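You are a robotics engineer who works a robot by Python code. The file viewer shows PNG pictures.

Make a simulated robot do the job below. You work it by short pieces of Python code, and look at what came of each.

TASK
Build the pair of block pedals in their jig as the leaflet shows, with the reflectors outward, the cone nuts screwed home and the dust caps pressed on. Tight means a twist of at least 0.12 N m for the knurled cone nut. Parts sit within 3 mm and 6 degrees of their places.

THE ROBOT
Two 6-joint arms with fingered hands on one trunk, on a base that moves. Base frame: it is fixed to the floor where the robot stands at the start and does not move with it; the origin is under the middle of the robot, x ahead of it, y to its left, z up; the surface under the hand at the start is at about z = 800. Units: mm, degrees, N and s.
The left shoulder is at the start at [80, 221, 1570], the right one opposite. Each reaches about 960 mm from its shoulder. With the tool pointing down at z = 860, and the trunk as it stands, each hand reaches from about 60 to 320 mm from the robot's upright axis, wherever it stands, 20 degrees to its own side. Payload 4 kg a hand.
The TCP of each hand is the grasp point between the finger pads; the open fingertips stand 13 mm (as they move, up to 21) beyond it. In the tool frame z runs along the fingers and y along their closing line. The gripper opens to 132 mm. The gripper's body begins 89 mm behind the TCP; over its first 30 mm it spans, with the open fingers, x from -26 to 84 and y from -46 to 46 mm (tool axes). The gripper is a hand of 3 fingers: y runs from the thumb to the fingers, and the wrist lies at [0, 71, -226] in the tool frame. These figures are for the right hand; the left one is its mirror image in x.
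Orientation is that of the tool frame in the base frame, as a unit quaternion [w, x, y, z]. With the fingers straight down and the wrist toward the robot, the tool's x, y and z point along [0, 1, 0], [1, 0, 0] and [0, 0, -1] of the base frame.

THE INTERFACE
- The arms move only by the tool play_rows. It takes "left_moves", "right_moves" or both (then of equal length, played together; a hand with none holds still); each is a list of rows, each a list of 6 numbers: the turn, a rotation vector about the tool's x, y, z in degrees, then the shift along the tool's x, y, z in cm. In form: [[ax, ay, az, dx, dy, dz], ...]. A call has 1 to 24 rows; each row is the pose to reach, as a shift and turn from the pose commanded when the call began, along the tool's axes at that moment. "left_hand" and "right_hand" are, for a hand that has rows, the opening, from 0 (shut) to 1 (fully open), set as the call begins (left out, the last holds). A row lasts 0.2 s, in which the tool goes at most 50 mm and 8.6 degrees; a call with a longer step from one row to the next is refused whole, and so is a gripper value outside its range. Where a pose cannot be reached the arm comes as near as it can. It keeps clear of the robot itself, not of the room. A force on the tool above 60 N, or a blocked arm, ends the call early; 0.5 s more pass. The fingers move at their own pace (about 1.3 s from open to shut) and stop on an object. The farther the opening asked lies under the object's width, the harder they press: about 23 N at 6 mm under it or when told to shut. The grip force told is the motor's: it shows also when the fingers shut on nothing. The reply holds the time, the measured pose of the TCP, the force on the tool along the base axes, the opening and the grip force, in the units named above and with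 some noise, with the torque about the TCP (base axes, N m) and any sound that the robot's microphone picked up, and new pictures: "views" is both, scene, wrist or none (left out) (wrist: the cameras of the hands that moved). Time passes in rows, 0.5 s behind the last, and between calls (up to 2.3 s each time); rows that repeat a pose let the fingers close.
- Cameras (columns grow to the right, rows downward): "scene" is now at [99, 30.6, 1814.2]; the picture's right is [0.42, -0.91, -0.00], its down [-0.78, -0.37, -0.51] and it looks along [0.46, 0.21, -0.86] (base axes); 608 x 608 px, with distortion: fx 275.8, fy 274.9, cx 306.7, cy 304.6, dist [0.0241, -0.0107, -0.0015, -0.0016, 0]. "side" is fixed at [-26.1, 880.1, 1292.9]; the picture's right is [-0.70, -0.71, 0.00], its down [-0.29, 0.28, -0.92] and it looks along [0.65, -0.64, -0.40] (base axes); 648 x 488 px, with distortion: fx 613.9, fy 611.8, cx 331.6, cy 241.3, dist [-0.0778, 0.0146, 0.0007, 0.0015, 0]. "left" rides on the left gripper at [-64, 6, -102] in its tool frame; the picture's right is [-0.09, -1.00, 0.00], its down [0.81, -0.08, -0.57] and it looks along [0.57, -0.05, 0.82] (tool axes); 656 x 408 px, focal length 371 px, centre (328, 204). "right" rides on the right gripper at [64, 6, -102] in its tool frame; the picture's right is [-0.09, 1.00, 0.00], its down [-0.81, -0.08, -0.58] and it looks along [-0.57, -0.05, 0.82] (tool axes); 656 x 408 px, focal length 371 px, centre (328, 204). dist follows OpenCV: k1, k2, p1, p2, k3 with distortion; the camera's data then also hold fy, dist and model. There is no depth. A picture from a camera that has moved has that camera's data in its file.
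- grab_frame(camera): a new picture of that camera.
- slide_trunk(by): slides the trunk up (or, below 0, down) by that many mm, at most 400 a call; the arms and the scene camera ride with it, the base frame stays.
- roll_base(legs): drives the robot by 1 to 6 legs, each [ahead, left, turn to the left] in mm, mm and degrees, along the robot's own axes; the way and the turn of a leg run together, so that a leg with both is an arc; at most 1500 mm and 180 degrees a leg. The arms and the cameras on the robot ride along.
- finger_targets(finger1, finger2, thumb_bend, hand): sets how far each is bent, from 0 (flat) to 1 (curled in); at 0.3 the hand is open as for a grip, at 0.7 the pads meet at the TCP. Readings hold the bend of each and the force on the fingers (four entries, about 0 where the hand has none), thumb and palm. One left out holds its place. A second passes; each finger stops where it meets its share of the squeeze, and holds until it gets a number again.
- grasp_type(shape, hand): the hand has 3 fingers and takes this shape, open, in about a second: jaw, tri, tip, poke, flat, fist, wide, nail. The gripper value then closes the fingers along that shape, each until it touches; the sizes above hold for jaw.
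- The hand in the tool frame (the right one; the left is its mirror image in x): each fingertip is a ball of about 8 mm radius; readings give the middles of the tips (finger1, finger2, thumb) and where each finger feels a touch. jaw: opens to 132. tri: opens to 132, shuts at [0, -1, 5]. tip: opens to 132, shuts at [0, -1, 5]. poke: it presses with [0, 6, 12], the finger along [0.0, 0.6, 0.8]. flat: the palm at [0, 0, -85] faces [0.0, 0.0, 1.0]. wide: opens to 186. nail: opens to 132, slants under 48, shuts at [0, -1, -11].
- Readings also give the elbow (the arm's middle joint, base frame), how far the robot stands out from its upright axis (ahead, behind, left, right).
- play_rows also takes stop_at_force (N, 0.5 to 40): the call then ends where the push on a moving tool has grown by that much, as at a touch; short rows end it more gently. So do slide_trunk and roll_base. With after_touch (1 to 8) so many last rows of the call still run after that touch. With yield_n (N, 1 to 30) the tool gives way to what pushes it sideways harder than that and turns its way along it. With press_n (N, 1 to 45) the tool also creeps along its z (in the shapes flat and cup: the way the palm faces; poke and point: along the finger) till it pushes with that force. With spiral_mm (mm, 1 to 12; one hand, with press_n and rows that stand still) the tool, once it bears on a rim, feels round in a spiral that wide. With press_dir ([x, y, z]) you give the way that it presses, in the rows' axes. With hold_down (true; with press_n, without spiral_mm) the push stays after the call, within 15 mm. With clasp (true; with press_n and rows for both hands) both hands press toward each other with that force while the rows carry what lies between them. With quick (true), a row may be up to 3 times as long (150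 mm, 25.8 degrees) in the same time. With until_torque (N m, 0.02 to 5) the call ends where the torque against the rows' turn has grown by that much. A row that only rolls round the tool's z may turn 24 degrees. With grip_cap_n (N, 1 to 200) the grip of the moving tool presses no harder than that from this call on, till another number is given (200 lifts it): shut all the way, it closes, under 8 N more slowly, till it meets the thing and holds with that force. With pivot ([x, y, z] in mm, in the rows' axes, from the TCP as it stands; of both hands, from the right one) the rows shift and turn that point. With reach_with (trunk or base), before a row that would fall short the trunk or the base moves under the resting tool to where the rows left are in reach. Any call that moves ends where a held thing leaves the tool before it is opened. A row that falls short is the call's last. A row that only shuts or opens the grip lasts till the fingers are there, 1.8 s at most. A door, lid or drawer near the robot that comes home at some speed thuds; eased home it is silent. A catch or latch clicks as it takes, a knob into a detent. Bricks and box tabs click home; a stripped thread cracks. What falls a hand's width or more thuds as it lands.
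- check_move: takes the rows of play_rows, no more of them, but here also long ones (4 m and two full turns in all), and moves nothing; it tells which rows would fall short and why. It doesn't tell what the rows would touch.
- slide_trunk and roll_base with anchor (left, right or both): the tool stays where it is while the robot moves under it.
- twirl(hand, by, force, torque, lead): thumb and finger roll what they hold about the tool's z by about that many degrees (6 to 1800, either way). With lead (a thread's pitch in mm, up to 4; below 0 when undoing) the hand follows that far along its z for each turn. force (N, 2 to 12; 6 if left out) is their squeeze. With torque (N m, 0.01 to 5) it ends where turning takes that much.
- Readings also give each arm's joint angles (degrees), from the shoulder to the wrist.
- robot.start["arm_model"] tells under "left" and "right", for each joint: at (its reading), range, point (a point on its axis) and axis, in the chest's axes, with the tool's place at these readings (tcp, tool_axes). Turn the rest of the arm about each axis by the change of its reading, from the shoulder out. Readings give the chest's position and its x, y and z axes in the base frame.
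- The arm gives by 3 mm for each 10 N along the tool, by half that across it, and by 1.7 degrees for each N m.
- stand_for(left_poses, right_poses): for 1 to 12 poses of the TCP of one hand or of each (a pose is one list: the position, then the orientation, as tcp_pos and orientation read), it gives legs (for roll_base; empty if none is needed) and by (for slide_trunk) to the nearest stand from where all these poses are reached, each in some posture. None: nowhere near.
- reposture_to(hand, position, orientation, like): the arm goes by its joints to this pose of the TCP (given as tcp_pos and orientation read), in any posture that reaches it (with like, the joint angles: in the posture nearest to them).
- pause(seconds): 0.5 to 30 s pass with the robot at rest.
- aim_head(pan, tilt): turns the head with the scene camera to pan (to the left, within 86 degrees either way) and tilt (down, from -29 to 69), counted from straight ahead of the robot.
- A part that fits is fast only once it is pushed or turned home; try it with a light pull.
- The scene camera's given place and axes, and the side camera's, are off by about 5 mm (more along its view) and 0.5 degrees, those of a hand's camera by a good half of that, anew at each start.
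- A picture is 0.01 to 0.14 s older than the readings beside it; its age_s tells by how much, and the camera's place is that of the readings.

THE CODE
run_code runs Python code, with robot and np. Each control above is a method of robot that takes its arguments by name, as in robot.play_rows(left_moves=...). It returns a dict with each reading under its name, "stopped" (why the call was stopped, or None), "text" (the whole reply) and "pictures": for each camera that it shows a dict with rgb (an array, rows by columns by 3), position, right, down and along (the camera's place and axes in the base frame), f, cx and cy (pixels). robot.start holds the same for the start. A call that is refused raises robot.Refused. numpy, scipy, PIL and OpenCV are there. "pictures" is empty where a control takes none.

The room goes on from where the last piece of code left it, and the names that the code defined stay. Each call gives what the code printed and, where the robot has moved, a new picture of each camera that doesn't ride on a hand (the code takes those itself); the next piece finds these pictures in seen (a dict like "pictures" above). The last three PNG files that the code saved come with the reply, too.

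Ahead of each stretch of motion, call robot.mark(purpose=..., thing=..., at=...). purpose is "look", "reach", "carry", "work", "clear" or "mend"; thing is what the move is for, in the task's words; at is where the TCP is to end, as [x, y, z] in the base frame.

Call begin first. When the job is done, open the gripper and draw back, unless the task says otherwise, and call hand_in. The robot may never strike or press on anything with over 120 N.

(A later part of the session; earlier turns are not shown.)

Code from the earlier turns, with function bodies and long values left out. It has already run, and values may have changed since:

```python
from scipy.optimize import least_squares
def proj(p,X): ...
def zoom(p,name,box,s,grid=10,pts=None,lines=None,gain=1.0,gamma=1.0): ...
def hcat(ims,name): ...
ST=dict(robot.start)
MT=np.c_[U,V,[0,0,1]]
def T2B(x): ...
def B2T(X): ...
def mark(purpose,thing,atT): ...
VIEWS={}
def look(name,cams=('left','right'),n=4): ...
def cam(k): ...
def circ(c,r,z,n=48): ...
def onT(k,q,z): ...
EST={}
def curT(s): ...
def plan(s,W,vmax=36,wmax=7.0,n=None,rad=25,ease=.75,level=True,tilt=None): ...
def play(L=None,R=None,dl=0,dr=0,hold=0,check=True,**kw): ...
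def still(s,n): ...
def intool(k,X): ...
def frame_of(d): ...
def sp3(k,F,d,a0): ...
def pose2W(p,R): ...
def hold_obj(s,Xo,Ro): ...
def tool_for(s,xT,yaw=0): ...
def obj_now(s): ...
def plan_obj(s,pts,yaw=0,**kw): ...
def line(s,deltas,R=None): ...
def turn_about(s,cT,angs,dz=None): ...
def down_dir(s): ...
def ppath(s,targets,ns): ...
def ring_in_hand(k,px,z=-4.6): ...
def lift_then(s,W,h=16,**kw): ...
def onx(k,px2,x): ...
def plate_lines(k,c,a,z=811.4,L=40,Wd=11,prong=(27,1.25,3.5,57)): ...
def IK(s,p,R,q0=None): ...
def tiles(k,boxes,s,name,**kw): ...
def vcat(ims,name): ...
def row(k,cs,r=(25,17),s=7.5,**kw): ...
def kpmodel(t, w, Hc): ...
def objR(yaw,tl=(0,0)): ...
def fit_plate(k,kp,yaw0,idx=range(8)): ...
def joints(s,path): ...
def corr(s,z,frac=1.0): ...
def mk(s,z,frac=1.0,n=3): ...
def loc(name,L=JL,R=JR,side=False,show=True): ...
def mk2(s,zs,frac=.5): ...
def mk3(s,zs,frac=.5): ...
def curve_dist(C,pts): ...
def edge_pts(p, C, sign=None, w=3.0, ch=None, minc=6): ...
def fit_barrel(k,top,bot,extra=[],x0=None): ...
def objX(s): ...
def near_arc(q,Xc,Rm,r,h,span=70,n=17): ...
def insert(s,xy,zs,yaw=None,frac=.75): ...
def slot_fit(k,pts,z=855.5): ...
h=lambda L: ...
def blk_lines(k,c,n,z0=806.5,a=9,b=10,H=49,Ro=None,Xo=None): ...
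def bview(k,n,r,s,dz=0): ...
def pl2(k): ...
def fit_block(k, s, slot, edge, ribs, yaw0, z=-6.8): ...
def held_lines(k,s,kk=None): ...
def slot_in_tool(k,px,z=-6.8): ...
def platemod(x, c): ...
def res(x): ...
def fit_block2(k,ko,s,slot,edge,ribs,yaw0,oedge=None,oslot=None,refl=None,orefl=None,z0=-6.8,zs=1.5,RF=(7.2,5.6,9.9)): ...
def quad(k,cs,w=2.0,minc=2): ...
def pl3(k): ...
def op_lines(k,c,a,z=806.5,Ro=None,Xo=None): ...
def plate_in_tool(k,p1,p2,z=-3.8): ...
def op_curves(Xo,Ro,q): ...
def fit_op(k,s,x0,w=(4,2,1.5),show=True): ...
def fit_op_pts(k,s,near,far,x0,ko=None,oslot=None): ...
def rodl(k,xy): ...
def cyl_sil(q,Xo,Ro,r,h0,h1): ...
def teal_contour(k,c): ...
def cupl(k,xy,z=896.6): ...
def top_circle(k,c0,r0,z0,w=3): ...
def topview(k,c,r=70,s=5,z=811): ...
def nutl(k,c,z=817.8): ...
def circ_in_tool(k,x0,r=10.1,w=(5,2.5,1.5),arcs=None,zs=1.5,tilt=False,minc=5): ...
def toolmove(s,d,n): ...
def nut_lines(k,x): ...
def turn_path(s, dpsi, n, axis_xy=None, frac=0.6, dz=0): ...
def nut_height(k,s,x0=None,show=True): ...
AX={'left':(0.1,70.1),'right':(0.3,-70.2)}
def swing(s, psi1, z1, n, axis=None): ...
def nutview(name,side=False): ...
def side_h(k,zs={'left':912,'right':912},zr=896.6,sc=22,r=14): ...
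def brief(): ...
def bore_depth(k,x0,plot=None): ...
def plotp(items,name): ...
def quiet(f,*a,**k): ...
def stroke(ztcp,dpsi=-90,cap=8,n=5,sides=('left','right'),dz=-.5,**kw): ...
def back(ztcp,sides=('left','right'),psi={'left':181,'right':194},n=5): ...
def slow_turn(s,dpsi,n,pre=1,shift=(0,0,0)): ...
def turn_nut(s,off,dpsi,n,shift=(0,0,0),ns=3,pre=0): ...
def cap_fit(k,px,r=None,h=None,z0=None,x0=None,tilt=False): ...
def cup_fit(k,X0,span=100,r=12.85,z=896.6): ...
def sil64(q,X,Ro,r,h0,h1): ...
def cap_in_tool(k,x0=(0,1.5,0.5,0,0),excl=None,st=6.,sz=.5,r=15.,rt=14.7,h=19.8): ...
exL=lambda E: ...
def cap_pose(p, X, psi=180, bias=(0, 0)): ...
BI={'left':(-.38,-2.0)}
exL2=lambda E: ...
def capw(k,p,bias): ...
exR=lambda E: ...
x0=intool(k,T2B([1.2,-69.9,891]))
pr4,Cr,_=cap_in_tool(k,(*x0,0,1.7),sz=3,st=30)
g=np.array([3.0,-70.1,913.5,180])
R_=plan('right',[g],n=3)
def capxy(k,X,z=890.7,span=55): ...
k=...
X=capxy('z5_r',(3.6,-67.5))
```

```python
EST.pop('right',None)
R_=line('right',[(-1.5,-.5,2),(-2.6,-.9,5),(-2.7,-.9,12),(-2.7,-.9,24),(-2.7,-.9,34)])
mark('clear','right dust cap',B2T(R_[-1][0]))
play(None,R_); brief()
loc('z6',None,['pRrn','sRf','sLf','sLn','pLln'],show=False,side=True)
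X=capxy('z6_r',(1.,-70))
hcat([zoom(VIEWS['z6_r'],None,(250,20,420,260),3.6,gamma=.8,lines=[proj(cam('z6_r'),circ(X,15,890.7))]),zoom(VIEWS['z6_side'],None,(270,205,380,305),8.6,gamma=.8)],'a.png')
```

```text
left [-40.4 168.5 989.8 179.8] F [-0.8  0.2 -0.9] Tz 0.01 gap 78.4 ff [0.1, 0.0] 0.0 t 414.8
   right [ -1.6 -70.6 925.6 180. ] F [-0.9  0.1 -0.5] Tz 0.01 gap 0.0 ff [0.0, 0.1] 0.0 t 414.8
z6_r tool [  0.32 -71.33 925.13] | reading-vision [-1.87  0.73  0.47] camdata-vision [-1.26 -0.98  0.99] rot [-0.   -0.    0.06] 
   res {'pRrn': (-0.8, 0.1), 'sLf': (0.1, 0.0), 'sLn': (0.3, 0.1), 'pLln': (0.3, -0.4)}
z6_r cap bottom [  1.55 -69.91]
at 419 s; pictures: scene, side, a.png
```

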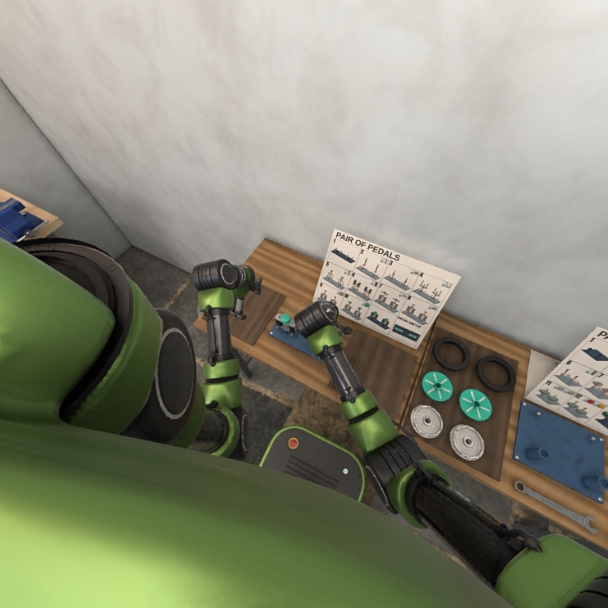

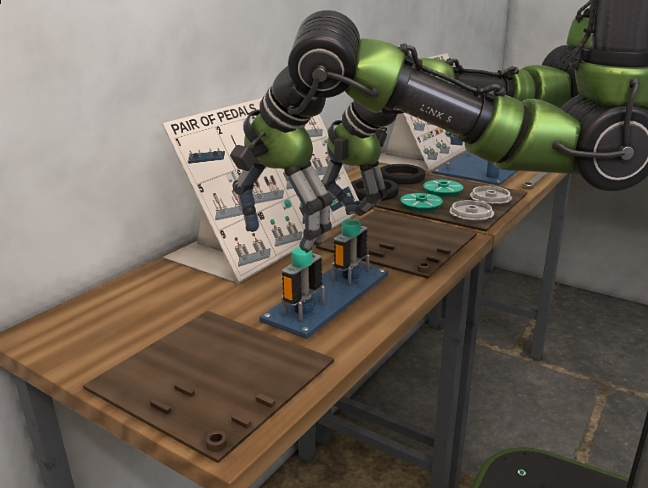

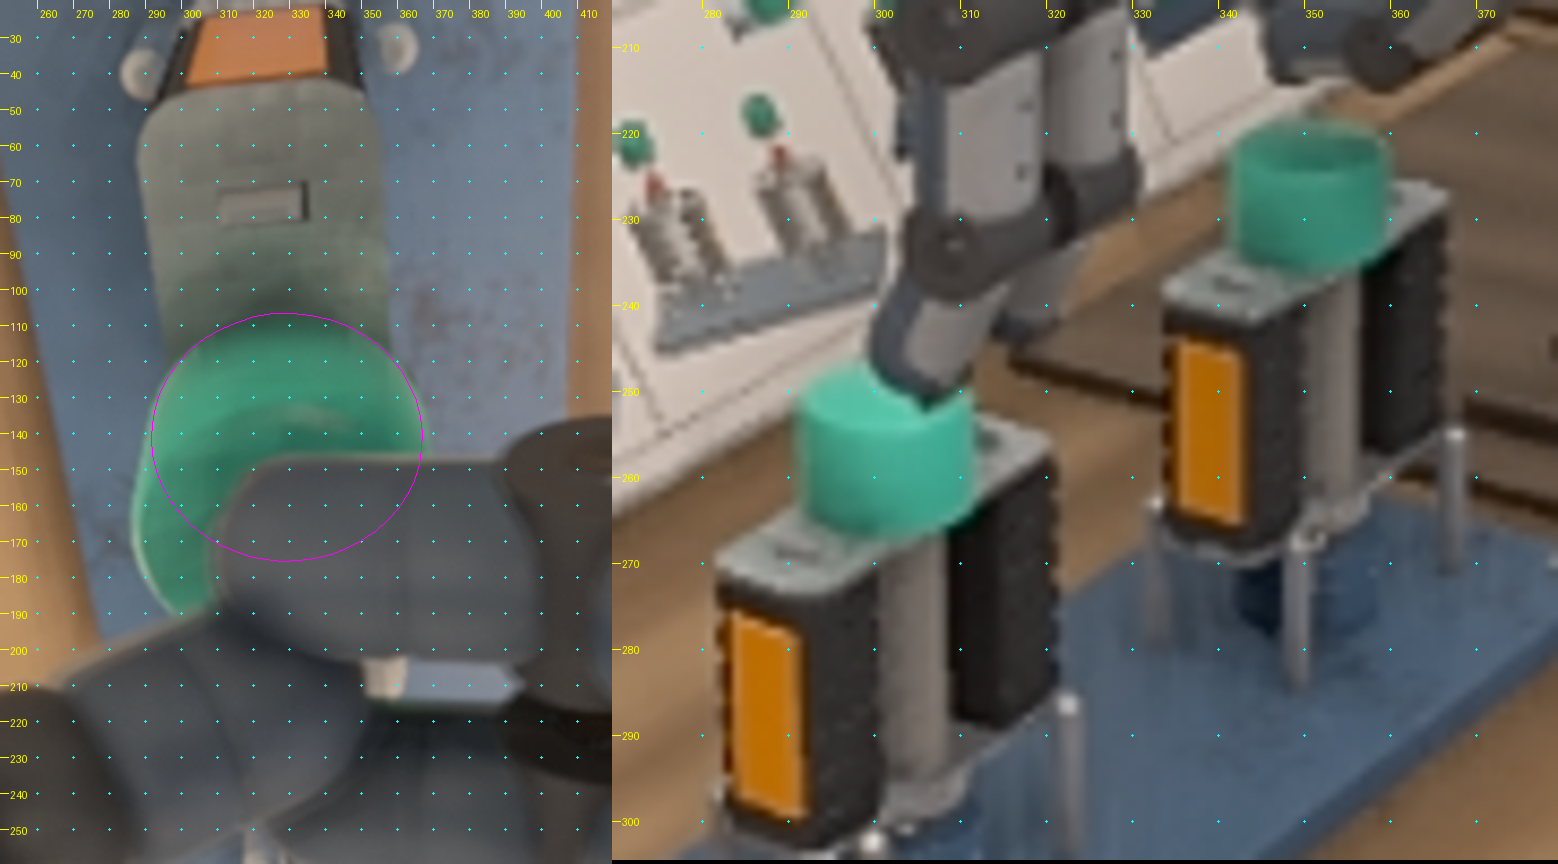

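```python
c=curT('right'); g=np.array([-40,-170,990,180.])
R_=plan('right',[[c[0]-2,c[1]-6,952,180],g],rad=20)
mark('clear','right pedal',g)
play(None,R_,right_hand=.6); brief()
loc('z7',['sLn','sLf','pLln','pLrn','pRln','pRrn'],['sRn','sRf','pRrn','pRln','pLrn','pLln'],show=False,side=True); look('z7',('scene',))
for k,s in(('z7_l','left'),('z7_r','right')):
    x0=intool(k,T2B([AX[s][0]+1.3,AX[s][1],890.8])); p,C,_=cap_in_tool(k,(*x0,*BI[s]),sz=2,st=10); capw(k,p,BI[s])
hcat([zoom(VIEWS['z7_l'],None,(280,90,470,400),2.9,gamma=.8,grid=0),zoom(VIEWS['z7_r'],None,(190,90,380,400),2.9,gamma=.8,grid=0)],'a.png')
zoom(VIEWS['z7_side'],'b.png',(150,80,420,350),4,grid=0)
```

```text
left [-40.4 168.3 989.7 179.8] F [ 0.3 -0.3  0.7] Tz 0.0 gap 78.4 ff [0.1, 0.1] 0.0 t 422.0
   right [ -41.6 -169.4  990.8  180.2] F [0.2 0.6 1. ] Tz 0.01 gap 77.5 ff [0.0, 0.0] 0.1 t 422.0
z7_l tool [-40.76 170.09 989.03] | reading-vision [ 0.4  -1.78  0.67] camdata-vision [ 0.    0.18 -0.66] rot [-0.    0.01  0.02] 
   res {'sLn': (-0.2, -0.0), 'sLf': (-0.1, -0.1), 'pLln': (-0.1, -0.3), 'pLrn': (0.2, -0.1), 'pRln': (0.0, 0.3), 'pRrn': (0.3, 0.1)}
z7_r tool [ -41.74 -170.06  990.33] | reading-vision [0.12 0.63 0.47] camdata-vision [ 0.16 -0.01  0.67] rot [-0.    0.01 -0.01] 
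   res {'sRn': (0.2, -0.0), 'sRf': (0.6, 0.0), 'pRrn': (-0.4, -0.1), 'pRln': (-0.0, -0.1), 'pLrn': (-0.3, 0.2), 'pLln': (0.0, -0.0)}
z7_l cap bottom in tool [ 97.15 -41.65  96.18  -0.62  -1.85] rms 0.63 50 17
   bottom [  0.84  72.51 893.27] axis lean u,v deg [0.25 0.39]
z7_r cap bottom in tool [-97.72 -41.74  98.02  -0.84   1.82] rms 0.68 52 16
   bottom [  0.39 -72.01 892.8 ] axis lean u,v deg [ 0.02 -0.03]
at 422 s; pictures: scene, side, a.png, b.png
```

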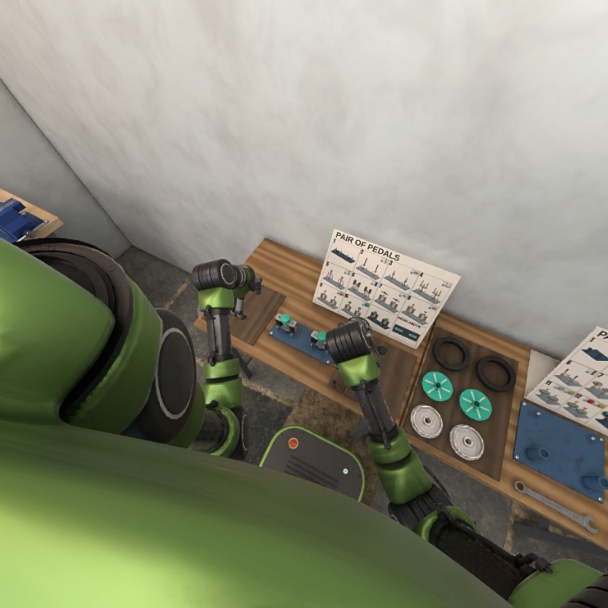

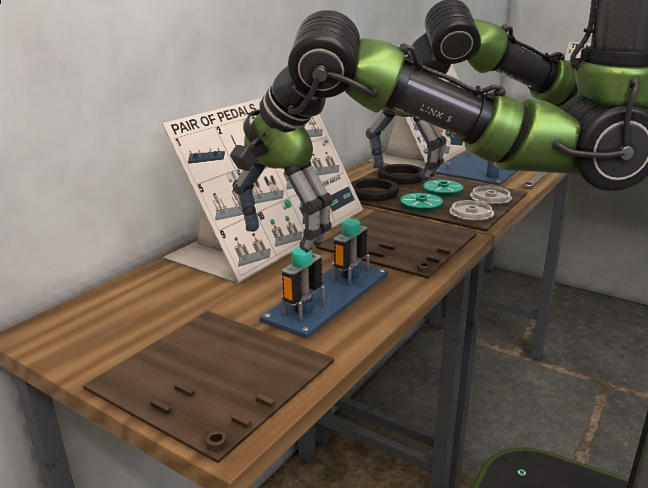

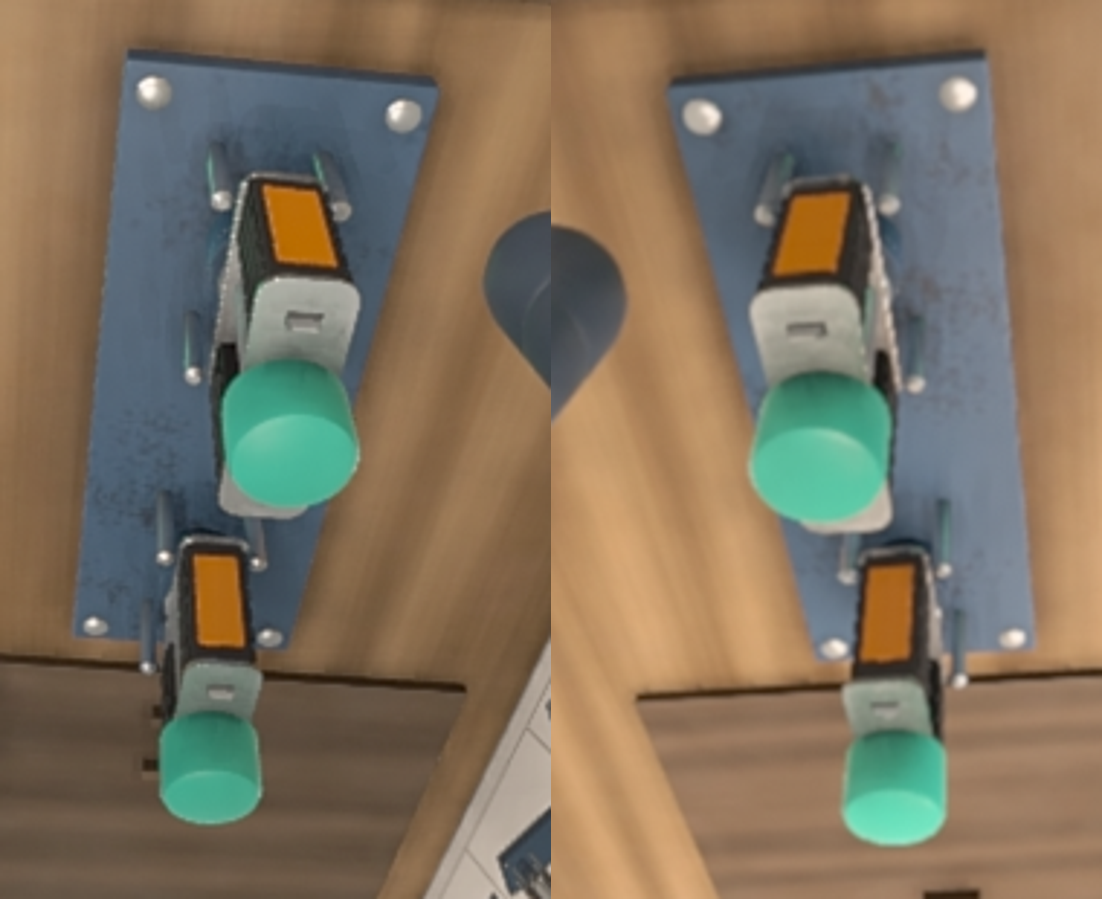

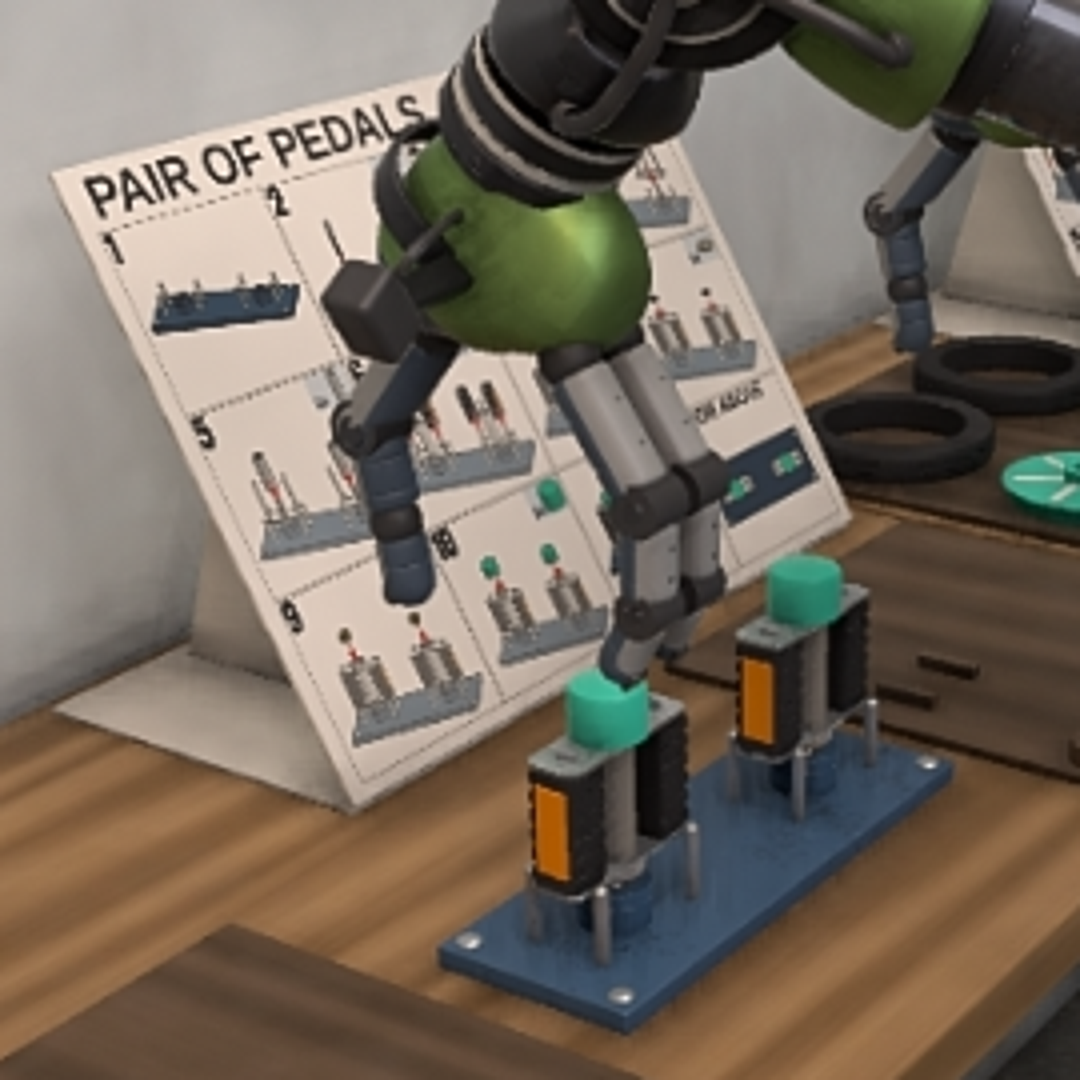

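```python
for s in('left','right'):
    p=np.array([AX[s][0]+1.3,AX[s][1],890.8]); ks=['z7_l','z7_r']
    for w in(3,1.5):
        Es=[]
        for k in ks:
            S=sil64(cam(k),T2B(p),MT,15,0,19.2); d=np.r_[0,np.cumsum(np.linalg.norm(np.diff(S,axis=0),axis=1))]; ss=np.arange(0,d[-1],2.); S=np.c_[np.interp(ss,d,S[:,0]),np.interp(ss,d,S[:,1])]
            Es.append(edge_pts(VIEWS[k],S,w=w,minc=6).reshape(-1,2))
        p=least_squares(lambda p:np.concatenate([curve_dist(sil64(cam(k),T2B(p),MT,15,0,19.2),E) for k,E in zip(ks,Es)]),p,loss='soft_l1',f_scale=.5).x
    print(s,'cap bottom',np.round(p,1),'off axis',np.round(np.linalg.norm(p[:2]-AX[s]),1))
```

```text
left cap bottom [  1.5  70.5 891.2] off axis 1.4
right cap bottom [  1.3 -70.  890.9] off axis 1.0
at 422 s; pictures: none, as the robot has not moved
```

Request:
hand_in()

```text
Handed in.
```

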